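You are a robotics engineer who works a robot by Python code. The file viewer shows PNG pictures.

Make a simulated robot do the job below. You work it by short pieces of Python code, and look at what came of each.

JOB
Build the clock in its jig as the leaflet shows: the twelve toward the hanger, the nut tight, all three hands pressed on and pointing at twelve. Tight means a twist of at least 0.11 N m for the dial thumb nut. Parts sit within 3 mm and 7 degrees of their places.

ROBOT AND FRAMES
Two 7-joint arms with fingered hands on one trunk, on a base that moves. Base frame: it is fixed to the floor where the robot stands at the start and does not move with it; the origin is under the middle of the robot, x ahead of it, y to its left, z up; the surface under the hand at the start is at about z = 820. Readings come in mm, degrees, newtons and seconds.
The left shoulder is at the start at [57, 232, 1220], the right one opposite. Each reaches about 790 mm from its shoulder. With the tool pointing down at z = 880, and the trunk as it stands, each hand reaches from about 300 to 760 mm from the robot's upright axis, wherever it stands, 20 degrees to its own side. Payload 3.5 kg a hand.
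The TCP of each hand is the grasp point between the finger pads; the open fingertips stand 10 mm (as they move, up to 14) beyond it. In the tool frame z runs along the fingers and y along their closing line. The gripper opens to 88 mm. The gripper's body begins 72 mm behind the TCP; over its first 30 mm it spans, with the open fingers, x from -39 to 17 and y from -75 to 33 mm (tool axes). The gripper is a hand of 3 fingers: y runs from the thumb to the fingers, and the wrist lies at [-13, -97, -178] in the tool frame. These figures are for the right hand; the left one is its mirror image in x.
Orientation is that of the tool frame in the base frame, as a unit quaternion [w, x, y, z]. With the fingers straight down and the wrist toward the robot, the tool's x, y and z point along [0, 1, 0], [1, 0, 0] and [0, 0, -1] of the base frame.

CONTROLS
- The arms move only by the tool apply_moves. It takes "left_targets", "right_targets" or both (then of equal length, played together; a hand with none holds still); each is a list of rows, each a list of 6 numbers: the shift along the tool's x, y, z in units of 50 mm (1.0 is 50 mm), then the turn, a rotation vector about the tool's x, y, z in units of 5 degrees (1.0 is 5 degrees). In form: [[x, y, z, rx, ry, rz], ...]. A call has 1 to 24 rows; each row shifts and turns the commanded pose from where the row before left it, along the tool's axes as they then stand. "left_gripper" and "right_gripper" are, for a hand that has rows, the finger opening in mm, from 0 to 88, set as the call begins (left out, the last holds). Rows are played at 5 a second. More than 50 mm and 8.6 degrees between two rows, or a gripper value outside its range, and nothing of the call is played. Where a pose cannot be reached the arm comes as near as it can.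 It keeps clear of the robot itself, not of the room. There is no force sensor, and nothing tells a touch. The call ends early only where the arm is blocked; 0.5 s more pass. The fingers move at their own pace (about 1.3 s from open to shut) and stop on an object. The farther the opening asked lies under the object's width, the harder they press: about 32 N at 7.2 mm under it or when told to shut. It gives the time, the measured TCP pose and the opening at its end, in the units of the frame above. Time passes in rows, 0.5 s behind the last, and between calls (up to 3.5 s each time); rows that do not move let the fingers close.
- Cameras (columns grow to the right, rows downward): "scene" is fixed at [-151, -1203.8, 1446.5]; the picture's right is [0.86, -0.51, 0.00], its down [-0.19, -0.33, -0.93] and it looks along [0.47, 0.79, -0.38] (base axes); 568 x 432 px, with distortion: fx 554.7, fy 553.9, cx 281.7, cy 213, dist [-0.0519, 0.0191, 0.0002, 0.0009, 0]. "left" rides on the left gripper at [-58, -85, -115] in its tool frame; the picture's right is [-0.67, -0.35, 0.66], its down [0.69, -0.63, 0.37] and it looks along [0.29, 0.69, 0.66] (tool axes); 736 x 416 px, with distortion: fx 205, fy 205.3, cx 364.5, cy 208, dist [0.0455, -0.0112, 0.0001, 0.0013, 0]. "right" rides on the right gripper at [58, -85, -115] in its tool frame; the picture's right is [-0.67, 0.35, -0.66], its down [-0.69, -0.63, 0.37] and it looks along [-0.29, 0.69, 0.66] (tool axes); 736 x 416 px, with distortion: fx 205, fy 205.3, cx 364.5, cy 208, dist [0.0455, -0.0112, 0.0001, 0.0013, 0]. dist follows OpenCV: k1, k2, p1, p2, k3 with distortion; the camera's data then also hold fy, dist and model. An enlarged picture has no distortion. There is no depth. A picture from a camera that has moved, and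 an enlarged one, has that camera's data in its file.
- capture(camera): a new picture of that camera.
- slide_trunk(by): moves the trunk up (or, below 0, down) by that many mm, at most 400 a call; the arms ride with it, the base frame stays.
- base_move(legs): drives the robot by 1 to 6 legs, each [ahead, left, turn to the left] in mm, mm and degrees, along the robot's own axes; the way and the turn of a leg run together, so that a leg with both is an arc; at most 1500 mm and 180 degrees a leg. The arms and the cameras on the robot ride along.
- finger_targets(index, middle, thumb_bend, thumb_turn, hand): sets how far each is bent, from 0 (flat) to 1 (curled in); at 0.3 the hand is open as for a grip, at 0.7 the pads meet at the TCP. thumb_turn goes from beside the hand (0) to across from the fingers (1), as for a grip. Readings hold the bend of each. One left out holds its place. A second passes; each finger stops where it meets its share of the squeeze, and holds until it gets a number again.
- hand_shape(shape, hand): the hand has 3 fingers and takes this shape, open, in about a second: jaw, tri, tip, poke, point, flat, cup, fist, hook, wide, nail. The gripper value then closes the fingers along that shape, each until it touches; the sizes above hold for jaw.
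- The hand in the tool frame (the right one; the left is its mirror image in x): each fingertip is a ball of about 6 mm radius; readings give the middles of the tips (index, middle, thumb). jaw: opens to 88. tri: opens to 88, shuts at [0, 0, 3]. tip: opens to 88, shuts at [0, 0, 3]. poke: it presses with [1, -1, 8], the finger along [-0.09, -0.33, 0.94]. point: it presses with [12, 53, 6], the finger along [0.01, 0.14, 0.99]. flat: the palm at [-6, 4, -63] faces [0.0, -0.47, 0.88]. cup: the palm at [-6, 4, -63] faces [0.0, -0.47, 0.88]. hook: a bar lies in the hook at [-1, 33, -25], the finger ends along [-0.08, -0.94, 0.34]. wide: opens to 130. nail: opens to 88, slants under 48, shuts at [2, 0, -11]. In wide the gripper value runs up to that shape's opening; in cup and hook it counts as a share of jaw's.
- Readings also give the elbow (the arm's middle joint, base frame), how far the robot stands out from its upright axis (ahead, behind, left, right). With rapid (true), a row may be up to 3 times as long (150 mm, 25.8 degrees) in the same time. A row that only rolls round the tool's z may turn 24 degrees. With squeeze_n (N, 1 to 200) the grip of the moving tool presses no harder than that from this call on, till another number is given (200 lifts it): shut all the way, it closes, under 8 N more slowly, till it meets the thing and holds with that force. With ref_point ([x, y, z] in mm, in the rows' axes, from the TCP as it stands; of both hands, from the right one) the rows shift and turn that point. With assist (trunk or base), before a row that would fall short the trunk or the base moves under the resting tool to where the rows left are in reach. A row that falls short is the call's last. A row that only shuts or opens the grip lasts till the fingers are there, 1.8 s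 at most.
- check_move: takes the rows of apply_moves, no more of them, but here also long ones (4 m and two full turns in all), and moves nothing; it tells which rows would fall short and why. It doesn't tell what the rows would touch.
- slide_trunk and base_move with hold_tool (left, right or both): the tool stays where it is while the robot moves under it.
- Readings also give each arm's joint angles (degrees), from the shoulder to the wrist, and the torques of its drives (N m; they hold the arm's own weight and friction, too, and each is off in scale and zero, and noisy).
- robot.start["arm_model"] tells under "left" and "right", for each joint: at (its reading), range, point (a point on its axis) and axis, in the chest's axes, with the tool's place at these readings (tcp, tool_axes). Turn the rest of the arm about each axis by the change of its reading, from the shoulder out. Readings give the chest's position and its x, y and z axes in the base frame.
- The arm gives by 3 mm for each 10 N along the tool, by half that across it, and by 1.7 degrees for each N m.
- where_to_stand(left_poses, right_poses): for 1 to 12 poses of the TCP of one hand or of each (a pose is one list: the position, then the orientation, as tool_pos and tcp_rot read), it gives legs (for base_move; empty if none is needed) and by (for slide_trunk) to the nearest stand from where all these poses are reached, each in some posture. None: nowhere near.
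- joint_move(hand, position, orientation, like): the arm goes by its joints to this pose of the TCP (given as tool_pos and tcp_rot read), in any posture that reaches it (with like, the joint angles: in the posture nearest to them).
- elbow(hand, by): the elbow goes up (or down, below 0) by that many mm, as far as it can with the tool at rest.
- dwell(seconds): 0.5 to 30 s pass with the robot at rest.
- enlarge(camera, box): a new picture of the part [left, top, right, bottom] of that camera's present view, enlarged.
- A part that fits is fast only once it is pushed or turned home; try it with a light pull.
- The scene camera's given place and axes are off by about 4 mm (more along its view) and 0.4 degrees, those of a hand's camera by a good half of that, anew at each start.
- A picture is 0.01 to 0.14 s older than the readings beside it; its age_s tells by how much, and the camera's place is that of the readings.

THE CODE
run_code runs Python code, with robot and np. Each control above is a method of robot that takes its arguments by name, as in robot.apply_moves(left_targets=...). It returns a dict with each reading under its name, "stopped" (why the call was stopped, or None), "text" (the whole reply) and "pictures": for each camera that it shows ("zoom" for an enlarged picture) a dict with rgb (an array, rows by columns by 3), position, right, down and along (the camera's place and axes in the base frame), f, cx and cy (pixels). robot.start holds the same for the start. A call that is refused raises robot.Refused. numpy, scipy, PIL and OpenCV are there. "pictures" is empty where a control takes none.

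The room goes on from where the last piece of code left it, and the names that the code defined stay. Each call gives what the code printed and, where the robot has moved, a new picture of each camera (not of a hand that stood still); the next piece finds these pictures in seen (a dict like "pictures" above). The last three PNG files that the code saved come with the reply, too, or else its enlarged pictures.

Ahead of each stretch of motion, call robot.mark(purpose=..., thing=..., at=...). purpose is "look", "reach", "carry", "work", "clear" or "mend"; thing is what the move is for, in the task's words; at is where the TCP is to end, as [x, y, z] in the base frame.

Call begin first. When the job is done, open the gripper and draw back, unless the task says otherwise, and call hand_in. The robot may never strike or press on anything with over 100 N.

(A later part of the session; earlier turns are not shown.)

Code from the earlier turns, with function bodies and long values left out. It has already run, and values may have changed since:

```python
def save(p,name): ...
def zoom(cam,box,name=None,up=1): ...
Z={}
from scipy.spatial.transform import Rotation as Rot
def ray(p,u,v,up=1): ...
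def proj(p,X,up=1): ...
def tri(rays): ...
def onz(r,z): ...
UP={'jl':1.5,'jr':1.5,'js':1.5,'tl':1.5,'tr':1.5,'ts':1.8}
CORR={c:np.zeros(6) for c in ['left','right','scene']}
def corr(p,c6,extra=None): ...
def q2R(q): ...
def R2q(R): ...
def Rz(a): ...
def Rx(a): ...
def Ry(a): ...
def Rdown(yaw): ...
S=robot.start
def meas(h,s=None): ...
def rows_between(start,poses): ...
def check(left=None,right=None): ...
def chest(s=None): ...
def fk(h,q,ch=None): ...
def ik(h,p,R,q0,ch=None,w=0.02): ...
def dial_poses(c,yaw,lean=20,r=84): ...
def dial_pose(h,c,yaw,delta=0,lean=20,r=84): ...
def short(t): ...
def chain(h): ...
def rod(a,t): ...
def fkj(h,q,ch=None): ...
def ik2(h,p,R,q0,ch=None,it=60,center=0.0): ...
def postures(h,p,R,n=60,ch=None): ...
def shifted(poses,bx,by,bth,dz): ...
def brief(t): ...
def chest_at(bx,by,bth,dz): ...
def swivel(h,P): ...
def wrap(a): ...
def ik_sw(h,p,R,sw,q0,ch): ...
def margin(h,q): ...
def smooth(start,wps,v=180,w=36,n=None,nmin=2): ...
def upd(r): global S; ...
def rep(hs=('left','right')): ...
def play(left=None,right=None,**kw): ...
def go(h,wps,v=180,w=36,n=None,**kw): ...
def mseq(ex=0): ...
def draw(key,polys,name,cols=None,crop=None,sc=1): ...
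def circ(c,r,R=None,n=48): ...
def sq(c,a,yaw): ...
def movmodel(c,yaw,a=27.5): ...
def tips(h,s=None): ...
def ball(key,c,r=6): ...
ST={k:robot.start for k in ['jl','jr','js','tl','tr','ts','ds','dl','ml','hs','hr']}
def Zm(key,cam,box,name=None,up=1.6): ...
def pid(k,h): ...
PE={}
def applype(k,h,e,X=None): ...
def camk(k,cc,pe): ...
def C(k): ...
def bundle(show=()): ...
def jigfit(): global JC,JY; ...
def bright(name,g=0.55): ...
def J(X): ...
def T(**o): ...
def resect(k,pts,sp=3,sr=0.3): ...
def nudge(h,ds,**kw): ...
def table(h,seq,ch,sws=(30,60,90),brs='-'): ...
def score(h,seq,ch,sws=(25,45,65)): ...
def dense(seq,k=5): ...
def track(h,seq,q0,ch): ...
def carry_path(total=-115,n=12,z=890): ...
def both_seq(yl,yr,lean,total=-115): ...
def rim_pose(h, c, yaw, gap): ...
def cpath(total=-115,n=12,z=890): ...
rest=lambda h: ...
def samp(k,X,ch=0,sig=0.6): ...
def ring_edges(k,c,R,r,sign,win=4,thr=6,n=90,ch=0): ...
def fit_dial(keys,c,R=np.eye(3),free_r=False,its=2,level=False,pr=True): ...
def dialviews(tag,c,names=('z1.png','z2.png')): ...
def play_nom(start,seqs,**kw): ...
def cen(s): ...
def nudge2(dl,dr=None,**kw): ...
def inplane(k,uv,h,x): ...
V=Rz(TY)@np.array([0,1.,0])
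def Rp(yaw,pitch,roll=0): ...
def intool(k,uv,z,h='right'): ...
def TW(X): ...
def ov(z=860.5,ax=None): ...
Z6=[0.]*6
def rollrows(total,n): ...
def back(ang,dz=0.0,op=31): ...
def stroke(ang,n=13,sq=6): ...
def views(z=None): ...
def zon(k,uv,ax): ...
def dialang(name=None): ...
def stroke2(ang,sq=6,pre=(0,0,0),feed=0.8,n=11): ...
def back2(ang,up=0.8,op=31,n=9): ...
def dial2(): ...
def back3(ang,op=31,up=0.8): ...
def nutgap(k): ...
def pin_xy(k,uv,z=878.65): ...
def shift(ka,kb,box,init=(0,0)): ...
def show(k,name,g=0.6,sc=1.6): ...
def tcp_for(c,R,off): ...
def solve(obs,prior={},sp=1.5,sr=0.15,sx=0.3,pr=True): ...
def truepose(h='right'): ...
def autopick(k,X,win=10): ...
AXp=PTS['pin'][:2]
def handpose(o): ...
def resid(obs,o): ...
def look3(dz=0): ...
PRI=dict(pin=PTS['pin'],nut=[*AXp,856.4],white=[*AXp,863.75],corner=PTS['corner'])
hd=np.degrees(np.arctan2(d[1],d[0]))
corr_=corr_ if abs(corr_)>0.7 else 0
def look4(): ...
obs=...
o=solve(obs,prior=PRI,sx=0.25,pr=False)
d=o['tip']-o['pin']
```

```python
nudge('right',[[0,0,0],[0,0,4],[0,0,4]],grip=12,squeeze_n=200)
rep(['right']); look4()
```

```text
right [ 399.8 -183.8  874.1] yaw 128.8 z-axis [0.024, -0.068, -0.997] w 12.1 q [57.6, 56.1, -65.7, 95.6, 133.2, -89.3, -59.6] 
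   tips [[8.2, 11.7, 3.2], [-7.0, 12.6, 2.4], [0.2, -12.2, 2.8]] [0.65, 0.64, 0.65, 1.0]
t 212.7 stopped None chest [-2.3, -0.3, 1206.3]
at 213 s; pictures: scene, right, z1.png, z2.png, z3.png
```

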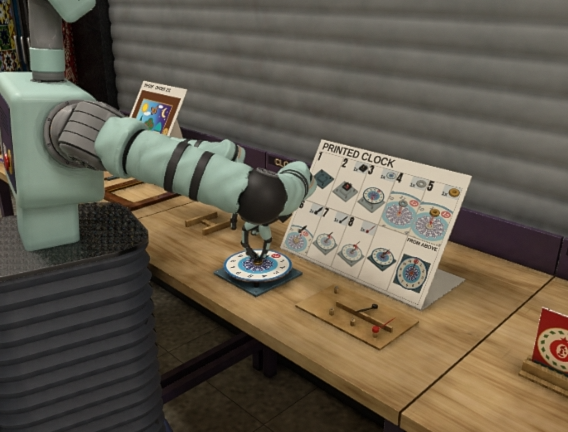

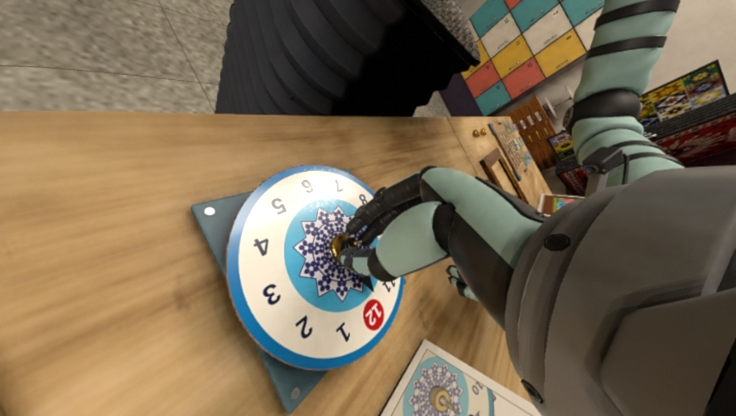

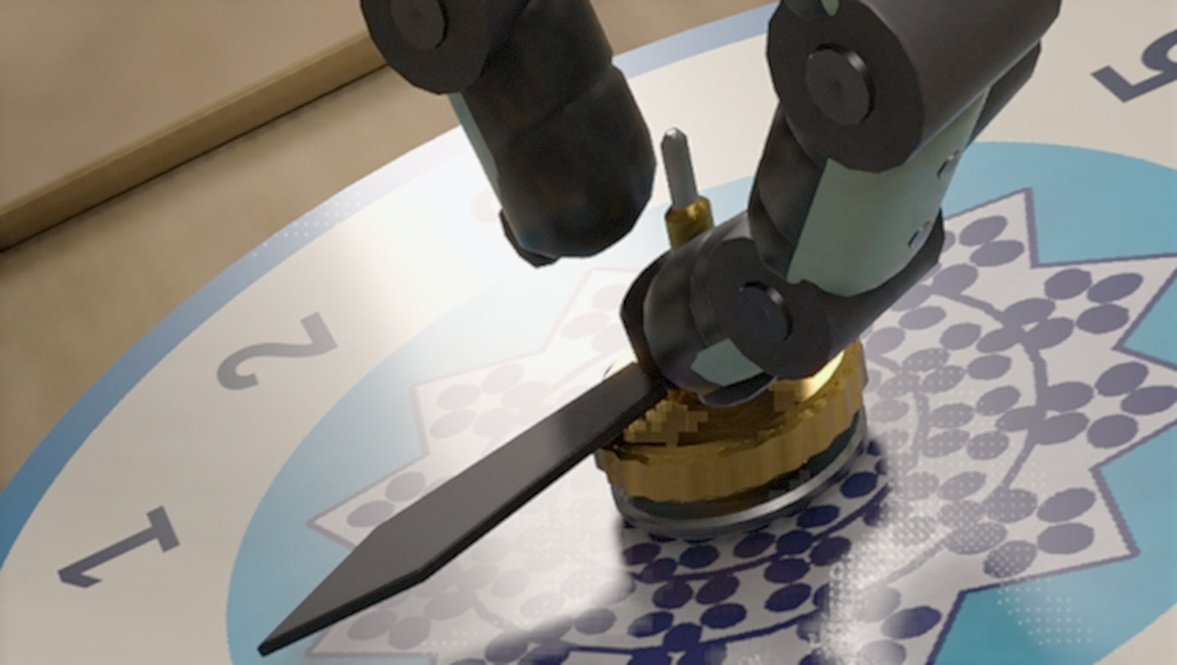

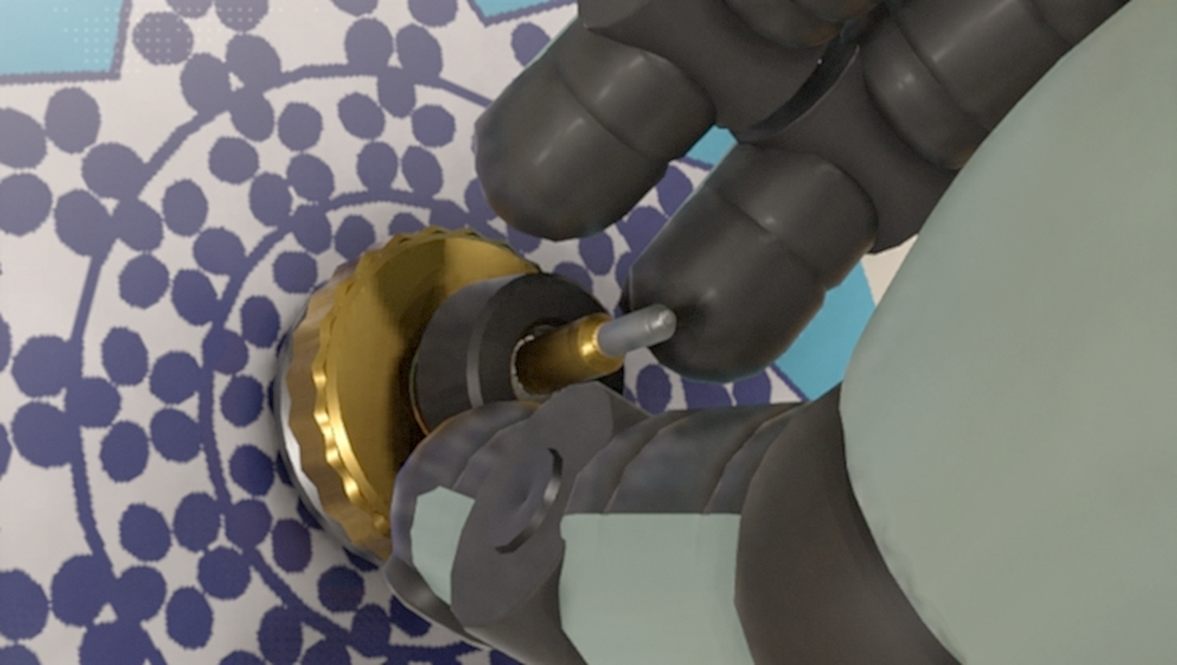

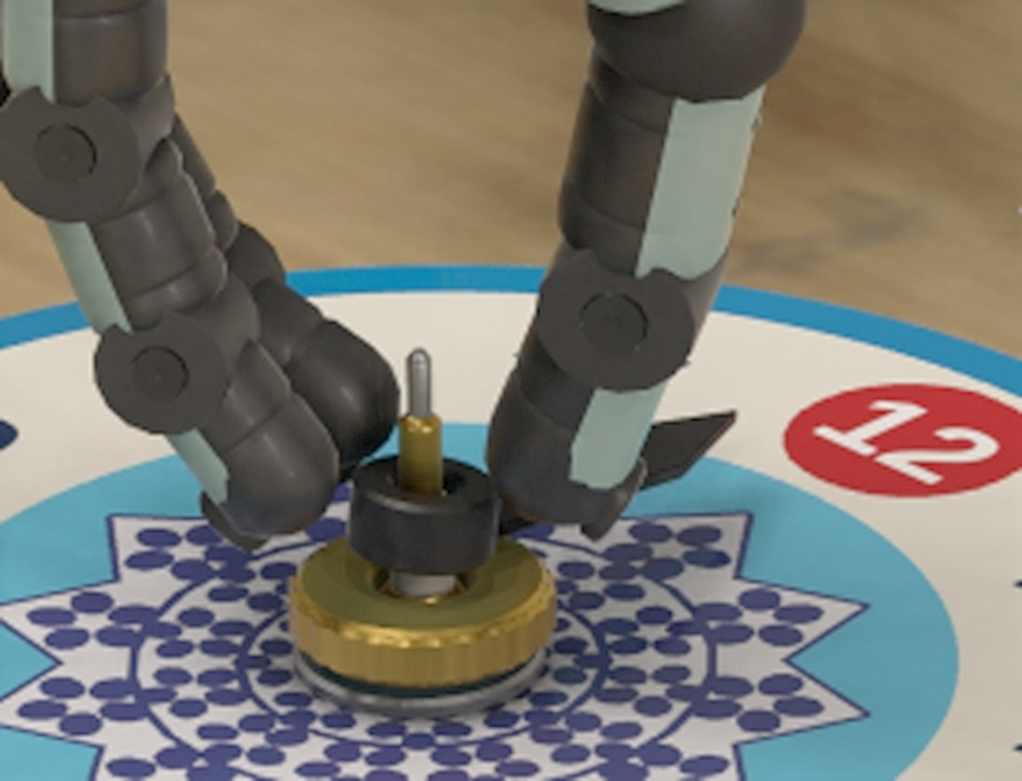

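```python
show('rt','z2.png')
obs=dict(pin=dict(r1=(668,320),s2=(419,350),l2=(672,129)),nut=dict(s2=(423,579)),tip=dict(l2=(260,646),s2=(736,411)),cR=dict(l2=(392,522),s2=(678,478)),hub=dict(r1=(553,362),s2=(427,481)))
o=solve(obs,prior=dict(PRI,hub=[*AXp,865.6]),sx=0.4); d=o['tip']-o['pin']; print('heading',np.degrees(np.arctan2(d[1],d[0])),o['tip'],o['cR'],zon('s2',(427,481),AXp))
pt,Rt=truepose(); print(pt,Rt.T@(o['hub']-pt))
```

```text
('right', 399.8, -183.8, 874.1) [ 1.89 -1.43 -0.51 -0.02 -0.02 -0.  ]
('left', 443.9, -24.5, 867.0) [ 0.5  -0.02  0.06 -0.   -0.    0.02]
{'pin': array([ 399.02, -182.09,  878.18]), 'nut': array([ 398.92, -182.09,  856.23]), 'tip': array([ 440.23, -164.39,  854.49]), 'cR': array([ 428.05, -175.38,  855.63]), 'hub': array([ 399.16, -182.14,  865.72])} rms 0.44 max 1.3
heading 23.233242413939518 [ 440.23 -164.39  854.49] [ 428.05 -175.38  855.63] 865.6221229073053
[ 401.69 -185.23  873.59] [-0.15  4.53  7.57]
at 213 s; pictures: z2.png
```

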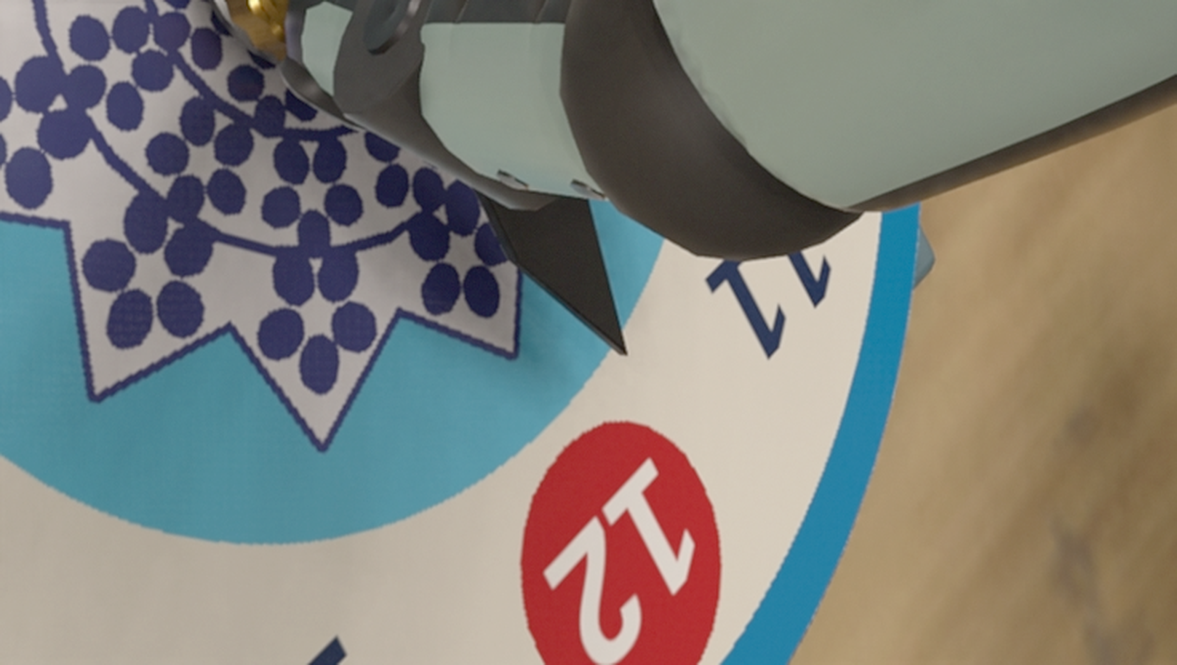

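```python
p,Rt=meas('right')
print(Rt.T@(np.array(Z['r1']['position'])-p), Rt.T@(np.array(S['pictures']['right']['position'])-p) if 'right' in S['pictures'] else None)
for k in ('h0','rB','rG','rA'):
    p_,R_=meas('right',ST[k]); print(k,R_.T@(np.array(Z[k]['position'])-p_))
CAMT=np.array([58.,-85,-115])
def truepose(k='r1'):
    p,R=meas('right',ST[k]); e=PE.get(pid(k,'right'),np.zeros(6)); dR=Rot.from_rotvec(np.radians(e[3:])).as_matrix()
    pp=np.array(Z[k]['position'])-R@CAMT
    return p+e[:3]+dR@(pp-p),dR@R
def intool(k,uv,z):
    c=corr(Z[k],CORR['right']); o_,d=ray(c,*uv,UP[k]); _,R=meas('right',ST[k]); p=np.array(Z[k]['position'])-R@CAMT
    o_=R.T@(o_-p); d=R.T@d
    return o_+d*(z-o_[2])/d[2]
pt,Rt=truepose(); print(pt,Rt.T@(o['hub']-pt)); print(intool('r1',(553,163),3),intool('r1',(712,300),3))
```

```text
[  59.09  -83.32 -115.33] None
h0 [  58.02  -84.99 -115.11]
rB [  59.33  -85.42 -115.94]
rG [  60.72  -86.18 -113.1 ]
rA [  58.34  -84.77 -115.17]
[ 399.78 -184.59  873.83] [-1.24  2.85  7.9 ]
[ 7.71 10.88  3.  ] [-7.16 11.89  3.  ]
at 213 s; pictures: none, as the robot has not moved
```

```python
obs.update(thumb=dict(l2=(580,182),s2=(548,465)),index=dict(s2=(276,472),r1=(553,163)),middle=dict(s2=(339,383),r1=(712,300),l2=(715,322)))
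o=solve(obs,prior=dict(PRI,hub=[*AXp,865.6]),sx=0.4); resid(obs,o); pt,Rt=truepose(); print(pt)
for n in ('hub','thumb','index','middle'): print(n,Rt.T@(o[n]-pt),o[n]-[*AXp,0])
```

```text
('right', 399.8, -183.8, 874.1) [ 1.91 -2.36  1.4   0.08 -0.04 -0.04]
('left', 443.9, -24.5, 867.0) [ 0.42 -1.17  0.01  0.1  -0.05 -0.12]
{'pin': array([ 398.83, -181.89,  878.44]), 'nut': array([ 398.92, -182.09,  856.23]), 'tip': array([ 439.81, -164.88,  854.7 ]), 'cR': array([ 427.65, -175.8 ,  855.81]), 'hub': array([ 399.14, -181.82,  865.78]), 'thumb': array([ 406.22, -192.91,  870.5 ]), 'index': array([ 386.44, -178.95,  868.31]), 'middle': array([ 397.9 , -169.06,  868.99])} rms 1.37 max 4.3
pin {'r1': [-2.8, -2.1], 's2': [-1.2, -2.5], 'l2': [-3.9, 1.4]}
nut {'s2': [0.1, -0.4]}
tip {'l2': [-1.4, -0.5], 's2': [-1.2, 0.9]}
cR {'l2': [-2.3, -0.7], 's2': [-2.0, 1.4]}
hub {'r1': [-2.8, 3.2], 's2': [-4.5, -2.9]}
thumb {'l2': [8.6, 2.6], 's2': [7.7, -4.9]}
index {'s2': [0.6, 0.5], 'r1': [0.4, -0.4]}
middle {'s2': [0.5, 8.5], 'r1': [5.6, -0.4], 'l2': [-0.9, -3.0]}
[ 399.8  -185.52  875.74]
hub [-2.02  3.96  9.68] [  0.14   0.21 865.78]
thumb [-0.51 -9.41  5.88] [  7.22 -10.87 870.5 ]
index [ 6.15 13.96  6.65] [-12.56   3.09 868.31]
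middle [-8.97 14.43  5.59] [ -1.09  12.98 868.99]
at 213 s; pictures: none, as the robot has not moved
```

```python
p,Rt=meas('right'); lev=np.degrees(np.cross(Rt[:,2],[0,0,-1]))*0.9; print(lev)
nudge('right',[[0,0,-1.5,*(lev/2)],[0,0,-1.6,*(lev/2)]])
upd(robot.apply_moves(right_targets=[Z6],right_gripper=0,squeeze_n=5))
rep(['right']); look4()
```

```text
[3.5  1.23 0.  ]
right [ 399.2 -182.1  871.2] yaw 128.8 z-axis [0.002, -0.006, -1.0] w 0.0 q [55.9, 55.8, -64.2, 93.5, 136.1, -89.4, -63.4] 
   tips [[8.0, 4.7, 4.2], [-8.0, 5.9, 3.3], [-0.1, -7.6, 2.2]] [0.67, 0.7, 0.68, 1.0]
t 214.2 stopped None chest [-2.8, -0.0, 1206.3]
at 214 s; pictures: scene, right, z1.png, z2.png, z3.png
```

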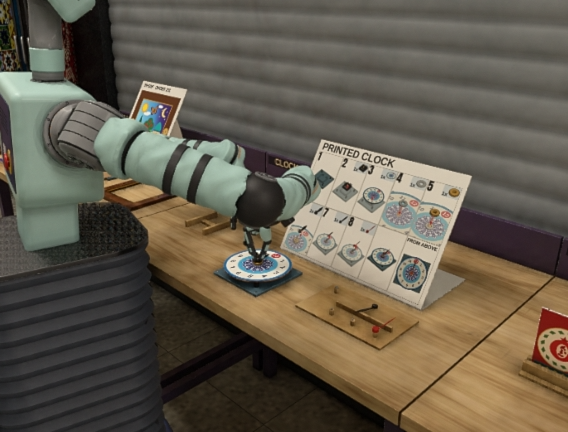

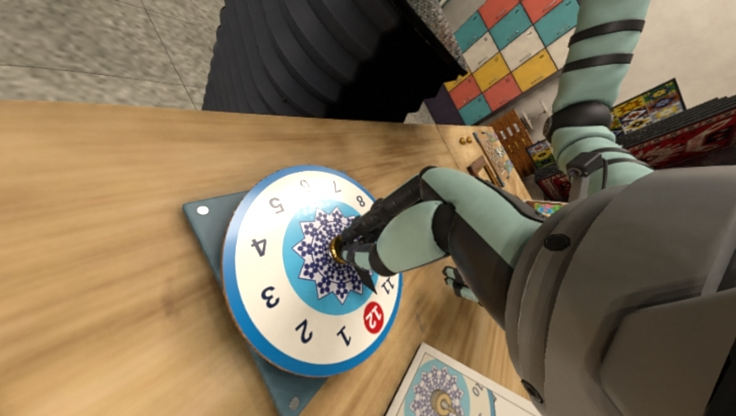

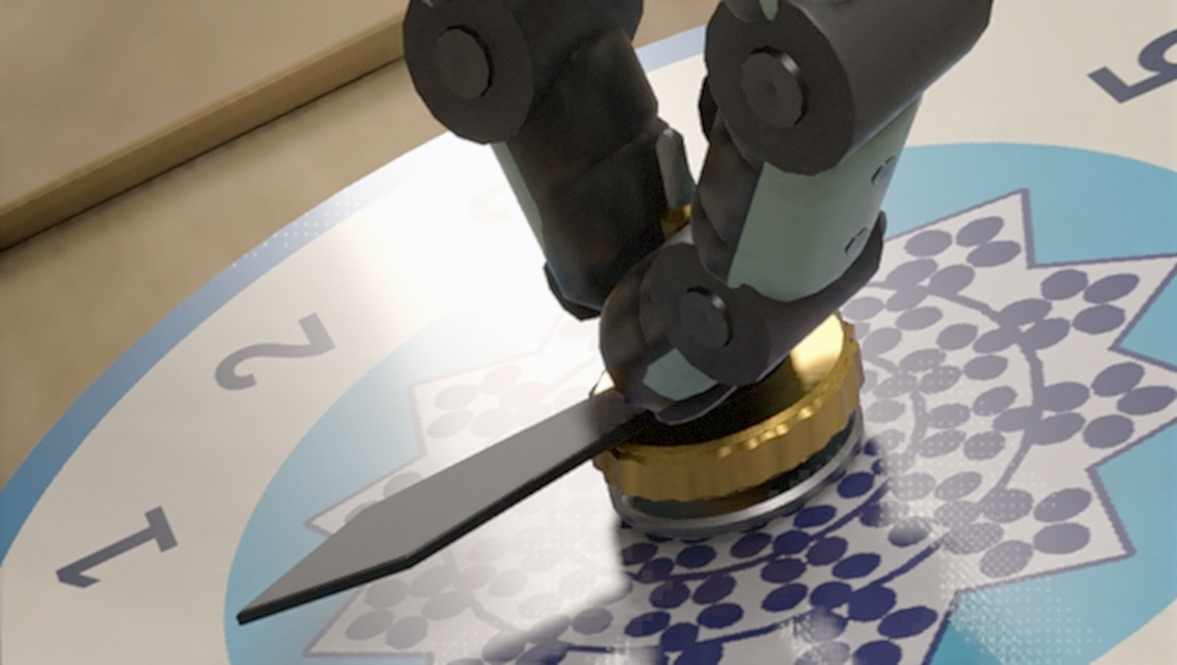

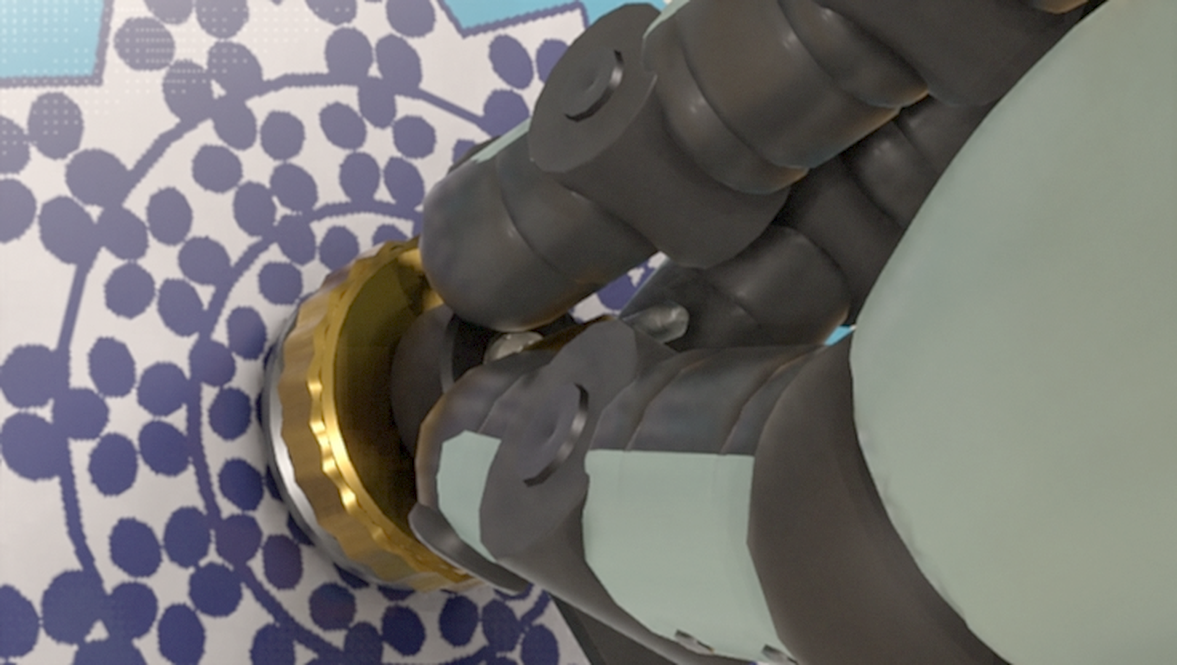

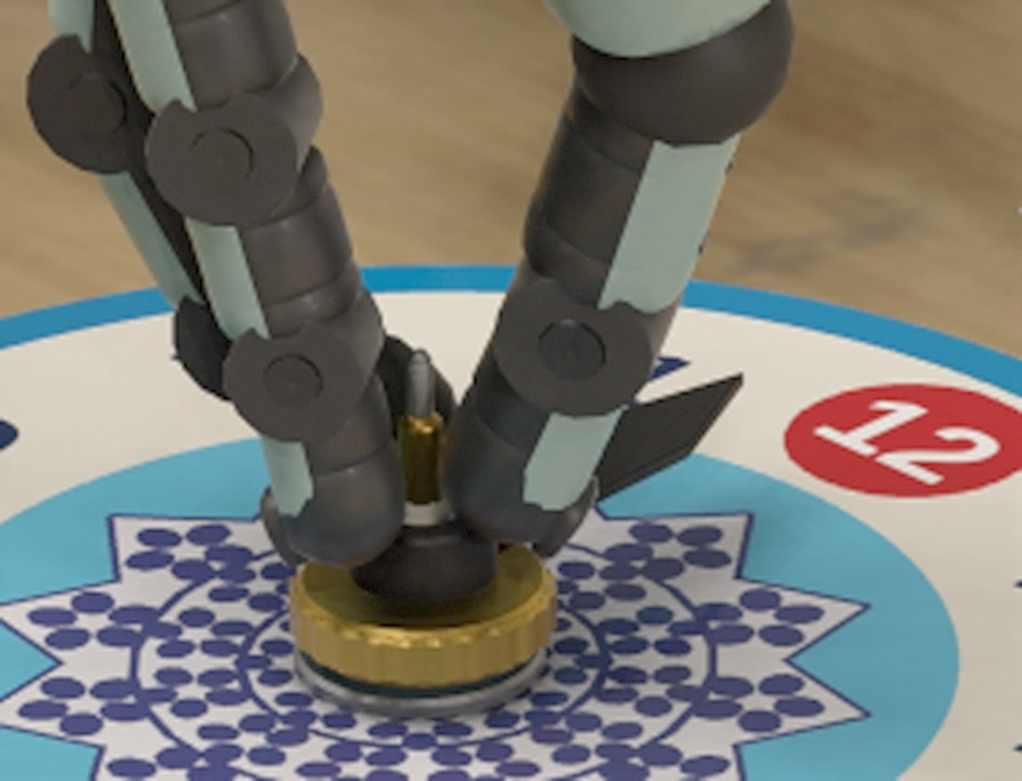

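```python
show('rt','z2.png')
Zm('s3','scene',[250,250,266,262],'z3.png',up=1.8); bright('z3.png',0.5)
obs=dict(pin=dict(r1=(679,318),s2=(419,350),l2=(668,130)),nut=dict(s2=(423,579)),tip=dict(l2=(238,615),s2=(741,374)),cR=dict(l2=(378,500),s2=(692,452)))
o=solve(obs,prior=PRI,sx=0.3); d=o['tip']-o['pin']; print('heading',np.degrees(np.arctan2(d[1],d[0])),o['tip'],o['cR'])
```

```text
('right', 399.2, -182.1, 871.2) [ 0.93 -0.86 -0.91  0.    0.    0.  ]
('left', 443.7, -24.2, 867.0) [ 0.55  0.12  0.36 -0.03 -0.05  0.02]
{'pin': array([ 398.98, -182.06,  878.35]), 'nut': array([ 398.92, -182.08,  856.25]), 'tip': array([ 440.86, -164.48,  858.14]), 'cR': array([ 428.81, -176.06,  858.09])} rms 0.62 max 1.9
heading 22.773482267156457 [ 440.86 -164.48  858.14] [ 428.81 -176.06  858.09]
at 214 s; pictures: z2.png, z3.png
```

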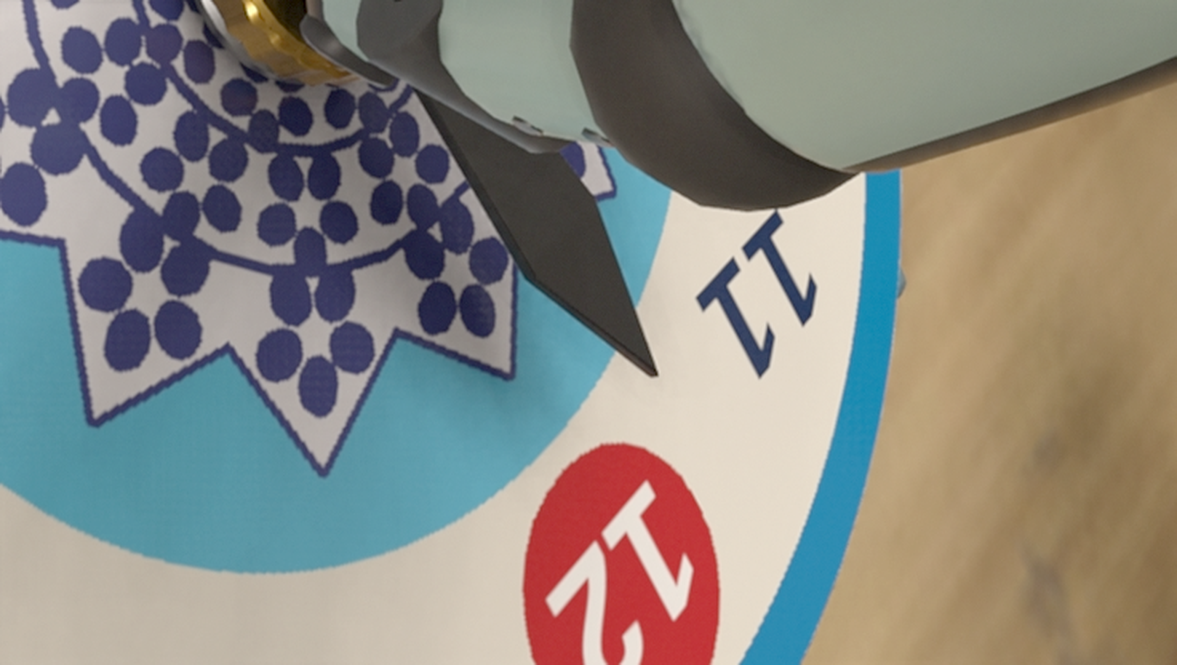

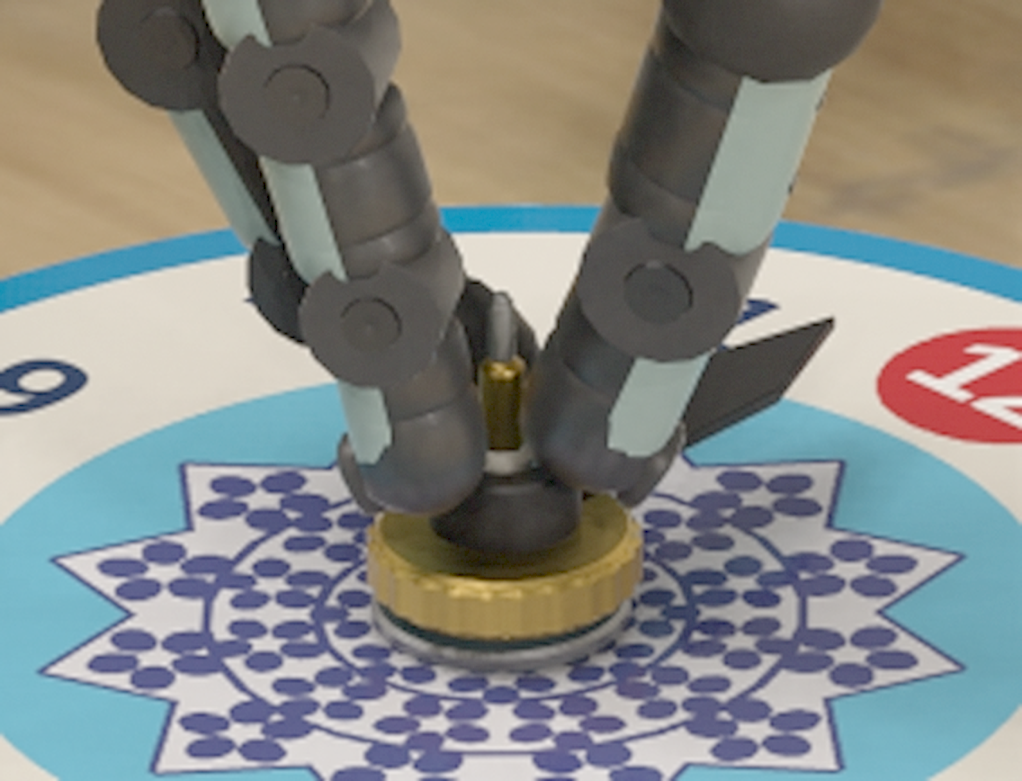

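```python
nudge('right',[[0,0,-1.2,0,0,0],[0,0,-0.3,0,0,-2.5],[0,0,0,0,0,-3.2],[0,0,0,0,0,-2]])
rep(['right']); print(S['right_joint torques']); look4()
```

```text
right [ 399.4 -182.5  871.2] yaw 121.4 z-axis [0.0, 0.0, -1.0] w 0.0 q [53.9, 57.7, -62.9, 95.6, 133.6, -83.9, -59.9] 
   tips [[6.8, 4.3, 3.5], [-8.0, 6.2, 3.9], [0.8, -6.1, 1.8]] [0.71, 0.69, 0.7, 1.0]
t 215.3 stopped None chest [-2.8, 0.1, 1207.1]
[9.06, 7.29, 4.22, -0.43, -0.45, -0.31, 0.04]
at 215 s; pictures: scene, right, z1.png, z2.png, z3.png
```

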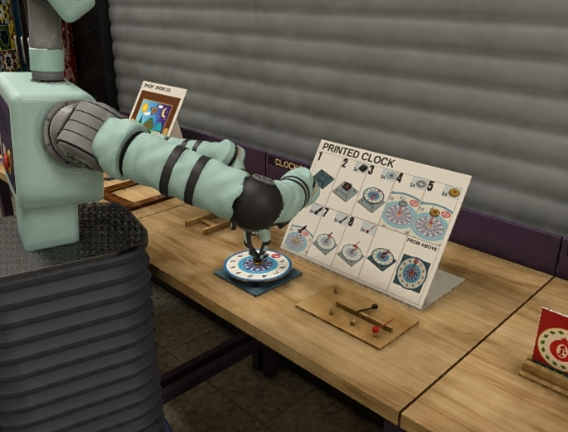

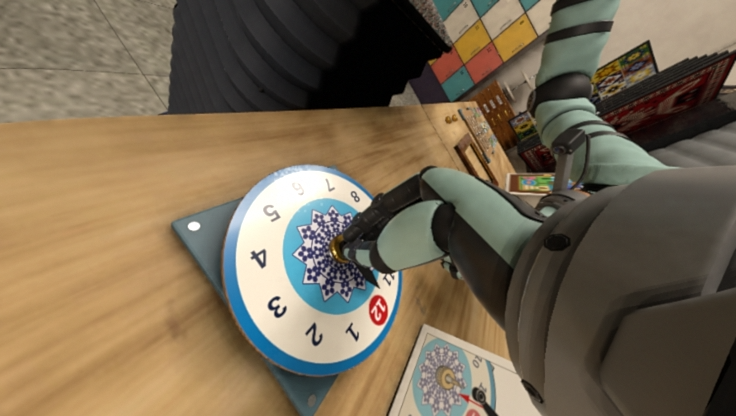

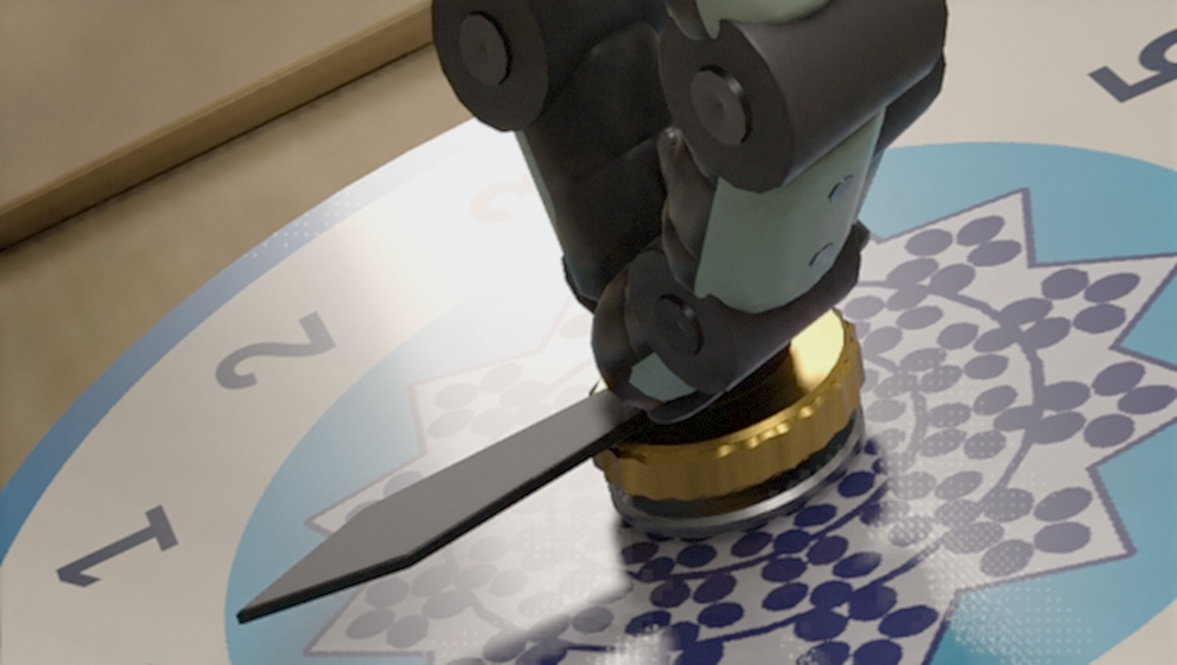

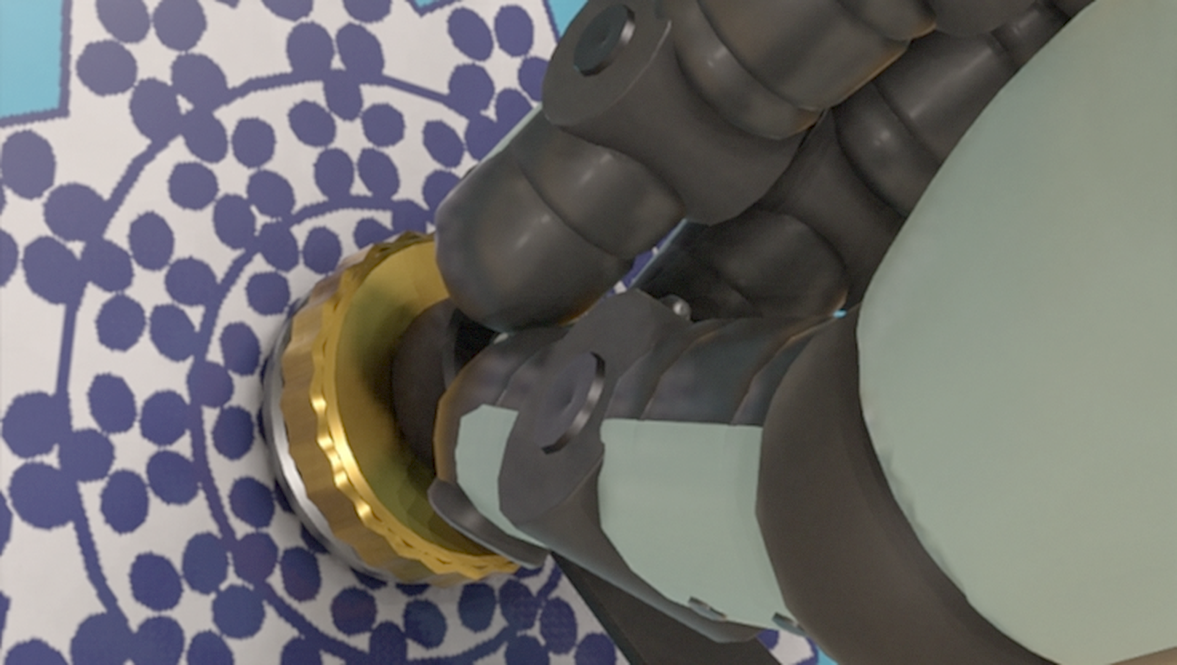

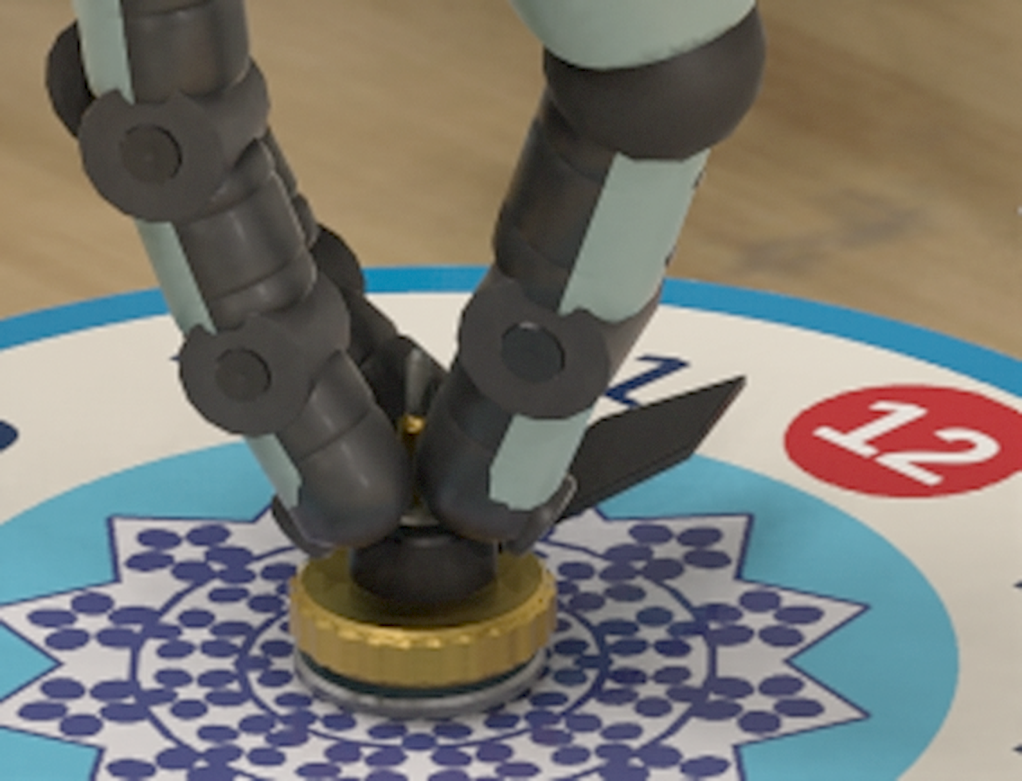

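```python
a=np.radians(22.5); er=np.array([np.cos(a),np.sin(a),0]); et=np.array([-er[1],er[0],0])
robot.mark(purpose='mend',thing='hour hand',at=[float(v) for v in np.array([*AXp,861])+39.6*er-1.4*et])
D=39.6*er-1.4*et
rows=[[0,0,1.5]]+[[*(D*f)[:2],dz] for f,dz in ((0.12,0.5),(0.3,0),(0.3,-3),(0.2,-5),(0.08,-3.2))]
nudge('right',rows,grip=20,squeeze_n=200)
rep(['right'])
def look5():
    Zm('r1','right',[300,190,400,290],'z2.png'); Zm('s2','scene',[248,238,292,270],'z3.png',up=1.8); Zm('l2','left',[380,92,448,150],'z1.png')
    for n in ('z1.png','z2.png','z3.png'): bright(n,0.7)
look5()
```

```text
right [ 436.9 -168.1  860.3] yaw 121.2 z-axis [-0.001, -0.002, -1.0] w 21.0 q [56.9, 50.9, -63.5, 84.4, 134.7, -87.0, -62.1] 
   tips [[7.7, 16.4, 3.6], [-7.2, 16.0, 3.0], [0.2, -16.4, 2.9]] [0.61, 0.61, 0.61, 1.0]
t 216.8 stopped None chest [-1.6, -0.3, 1205.9]
at 217 s; pictures: scene, right, z1.png, z2.png, z3.png
```

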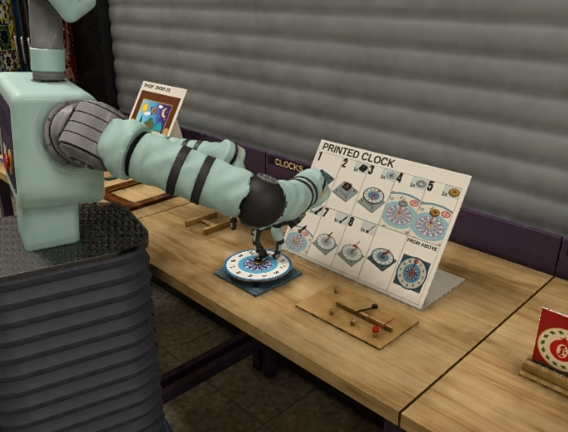

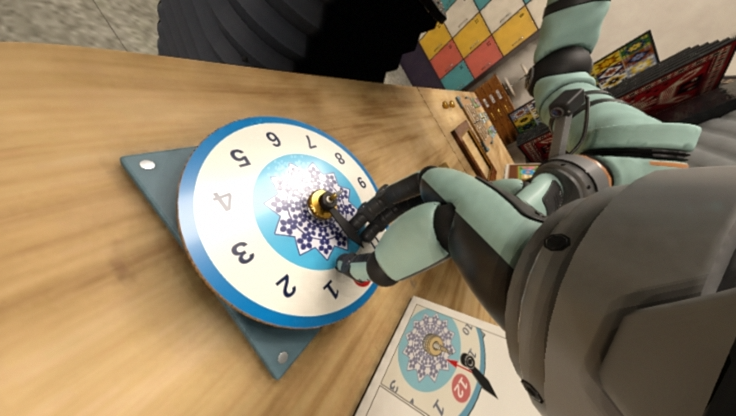

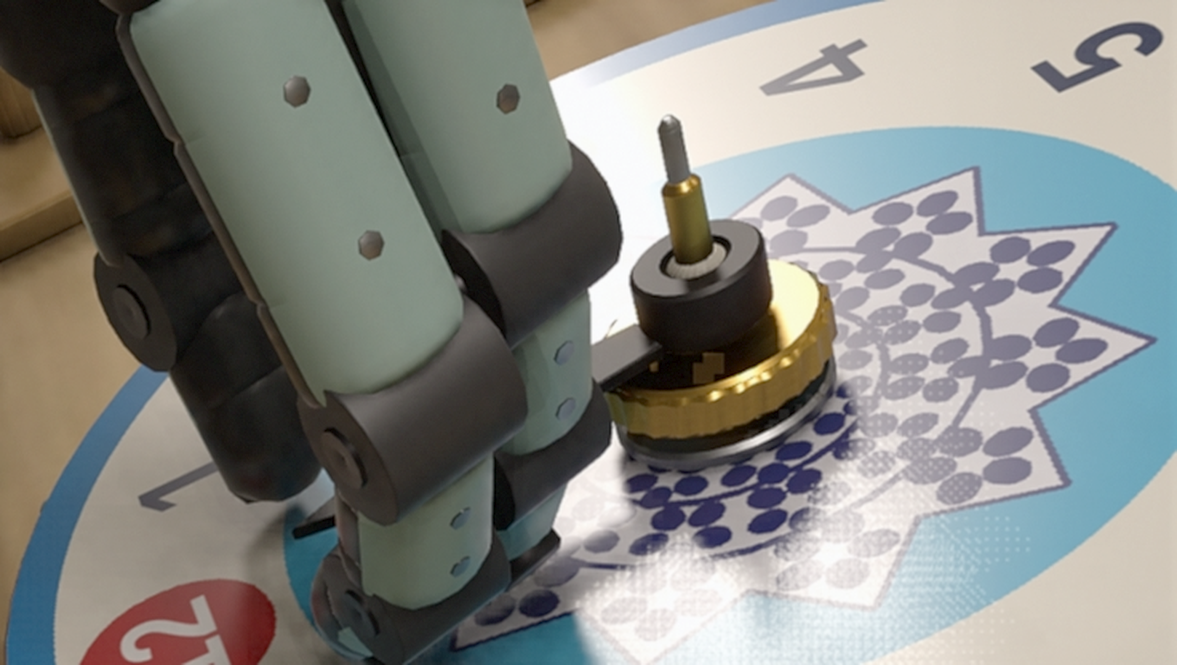

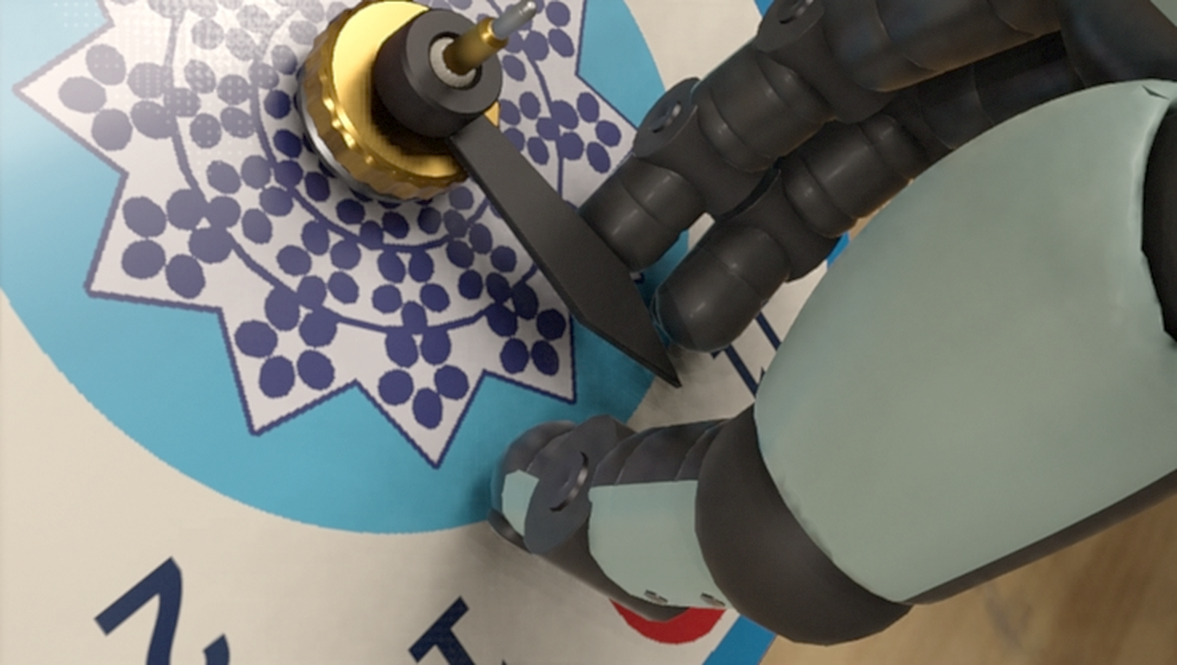

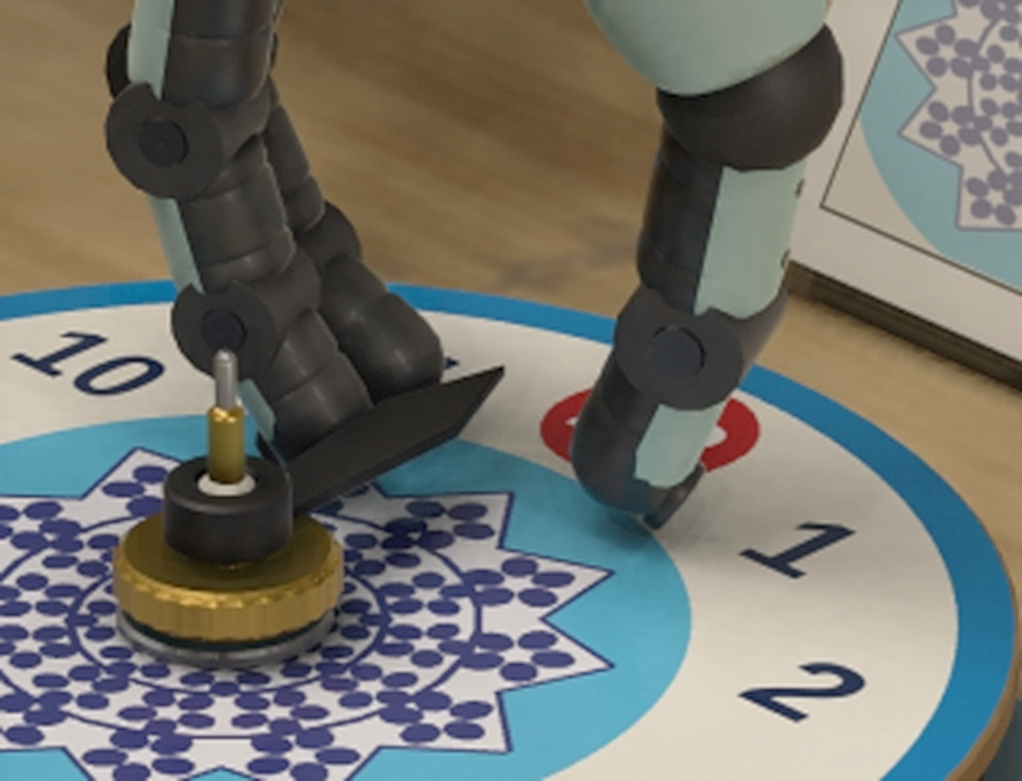

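```python
obs=dict(pin=dict(r1=(531,5),s2=(224,350),l2=(668,116)),tip=dict(l2=(294,528),s2=(503,368),r1=(681,386)),cR=dict(r1=(581,319),s2=(462,431)),hub=dict(r1=(457,62),s2=(227,483),l2=(696,258)),
 index=dict(r1=(622,222),s2=(325,418)),middle=dict(r1=(700,305),s2=(394,358)),thumb=dict(s2=(621,468),l2=(262,447),r1=(542,472)))
o=solve(obs,prior=PRI,sx=0.3); resid(obs,o); d=o['tip']-o['pin']; hd=np.degrees(np.arctan2(d[1],d[0])); print('heading',hd)
er=np.array([np.cos(np.radians(hd)),np.sin(np.radians(hd)),0]); et=np.array([-er[1],er[0],0])
for n in ('index','middle','thumb','cR','hub'): X=o[n]-o['pin']; print(n,round(X@er,1),round(X@et,1),round(o[n][2],1))
```

```text
('right', 436.9, -168.1, 860.3) [ 0.64 -1.66  0.08 -0.05 -0.03  0.11]
('left', 444.1, -24.5, 866.9) [ 0.02 -3.31 -1.26  0.09  0.19 -0.08]
{'pin': array([ 398.97, -181.83,  878.39]), 'tip': array([ 440.7 , -164.63,  859.01]), 'cR': array([ 429.91, -175.06,  859.16]), 'hub': array([ 399.06, -181.71,  863.88]), 'index': array([ 421.05, -162.07,  857.4 ]), 'middle': array([ 433.56, -154.78,  857.72]), 'thumb': array([ 443.81, -184.72,  855.81])} rms 1.36 max 5.8
pin {'r1': [1.3, -0.5], 's2': [-0.9, 3.5], 'l2': [-2.1, -1.6]}
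tip {'l2': [-5.8, 0.4], 's2': [-0.8, 0.6], 'r1': [-3.3, -4.7]}
cR {'r1': [-0.9, 1.3], 's2': [-1.1, -0.9]}
hub {'r1': [-1.2, -1.1], 's2': [-1.8, 0.1], 'l2': [-2.7, 0.2]}
index {'r1': [-1.9, 2.3], 's2': [-1.9, -1.8]}
middle {'r1': [1.0, -1.3], 's2': [1.0, 1.0]}
thumb {'s2': [5.6, -2.7], 'l2': [11.6, 0.9], 'r1': [4.3, 3.9]}
heading 22.408851521428357
index 27.9 9.9 857.4
middle 42.3 11.8 857.7
thumb 40.4 -19.8 855.8
cR 31.2 -5.5 859.2
hub 0.1 0.1 863.9
at 217 s; pictures: none, as the robot has not moved
```

```python
nudge('right',[[*(-1.0*et)],[*(-1.3*et)]])
rep(['right']); print(S['right_joint torques']); look5()
Zm('rd','right',[160,100,440,350],None); fit_dial(['rd'],[*AXp,847.8],its=3); Zm('ld','left',[385,75,485,175],None); fit_dial(['ld'],[*AXp,847.8]);
```

```text
right [ 436.  -172.3  860.4] yaw 121.2 z-axis [0.001, -0.004, -1.0] w 21.0 q [56.9, 51.0, -63.4, 84.2, 134.8, -87.2, -62.3] 
   tips [[7.7, 16.4, 3.6], [-7.2, 16.0, 3.0], [0.2, -16.4, 2.9]] [0.6, 0.61, 0.61, 1.0]
t 217.5 stopped None chest [-1.7, -0.2, 1205.9]
[13.04, 6.93, 5.96, 0.25, 0.36, 0.09, 0.04]
['rd'] c [ 397.7  -180.92  847.41] tilt [-0.01  0.06] r [46.92 74.12] 12 at [] n 146 mad 0.09
['ld'] c [ 399.47 -183.49  846.31] tilt [-0.01 -0.01] r [46.92 74.12] 12 at [(14.76, 11.1)] n 141 mad 0.08
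at 217 s; pictures: scene, z1.png, z2.png, z3.png
```

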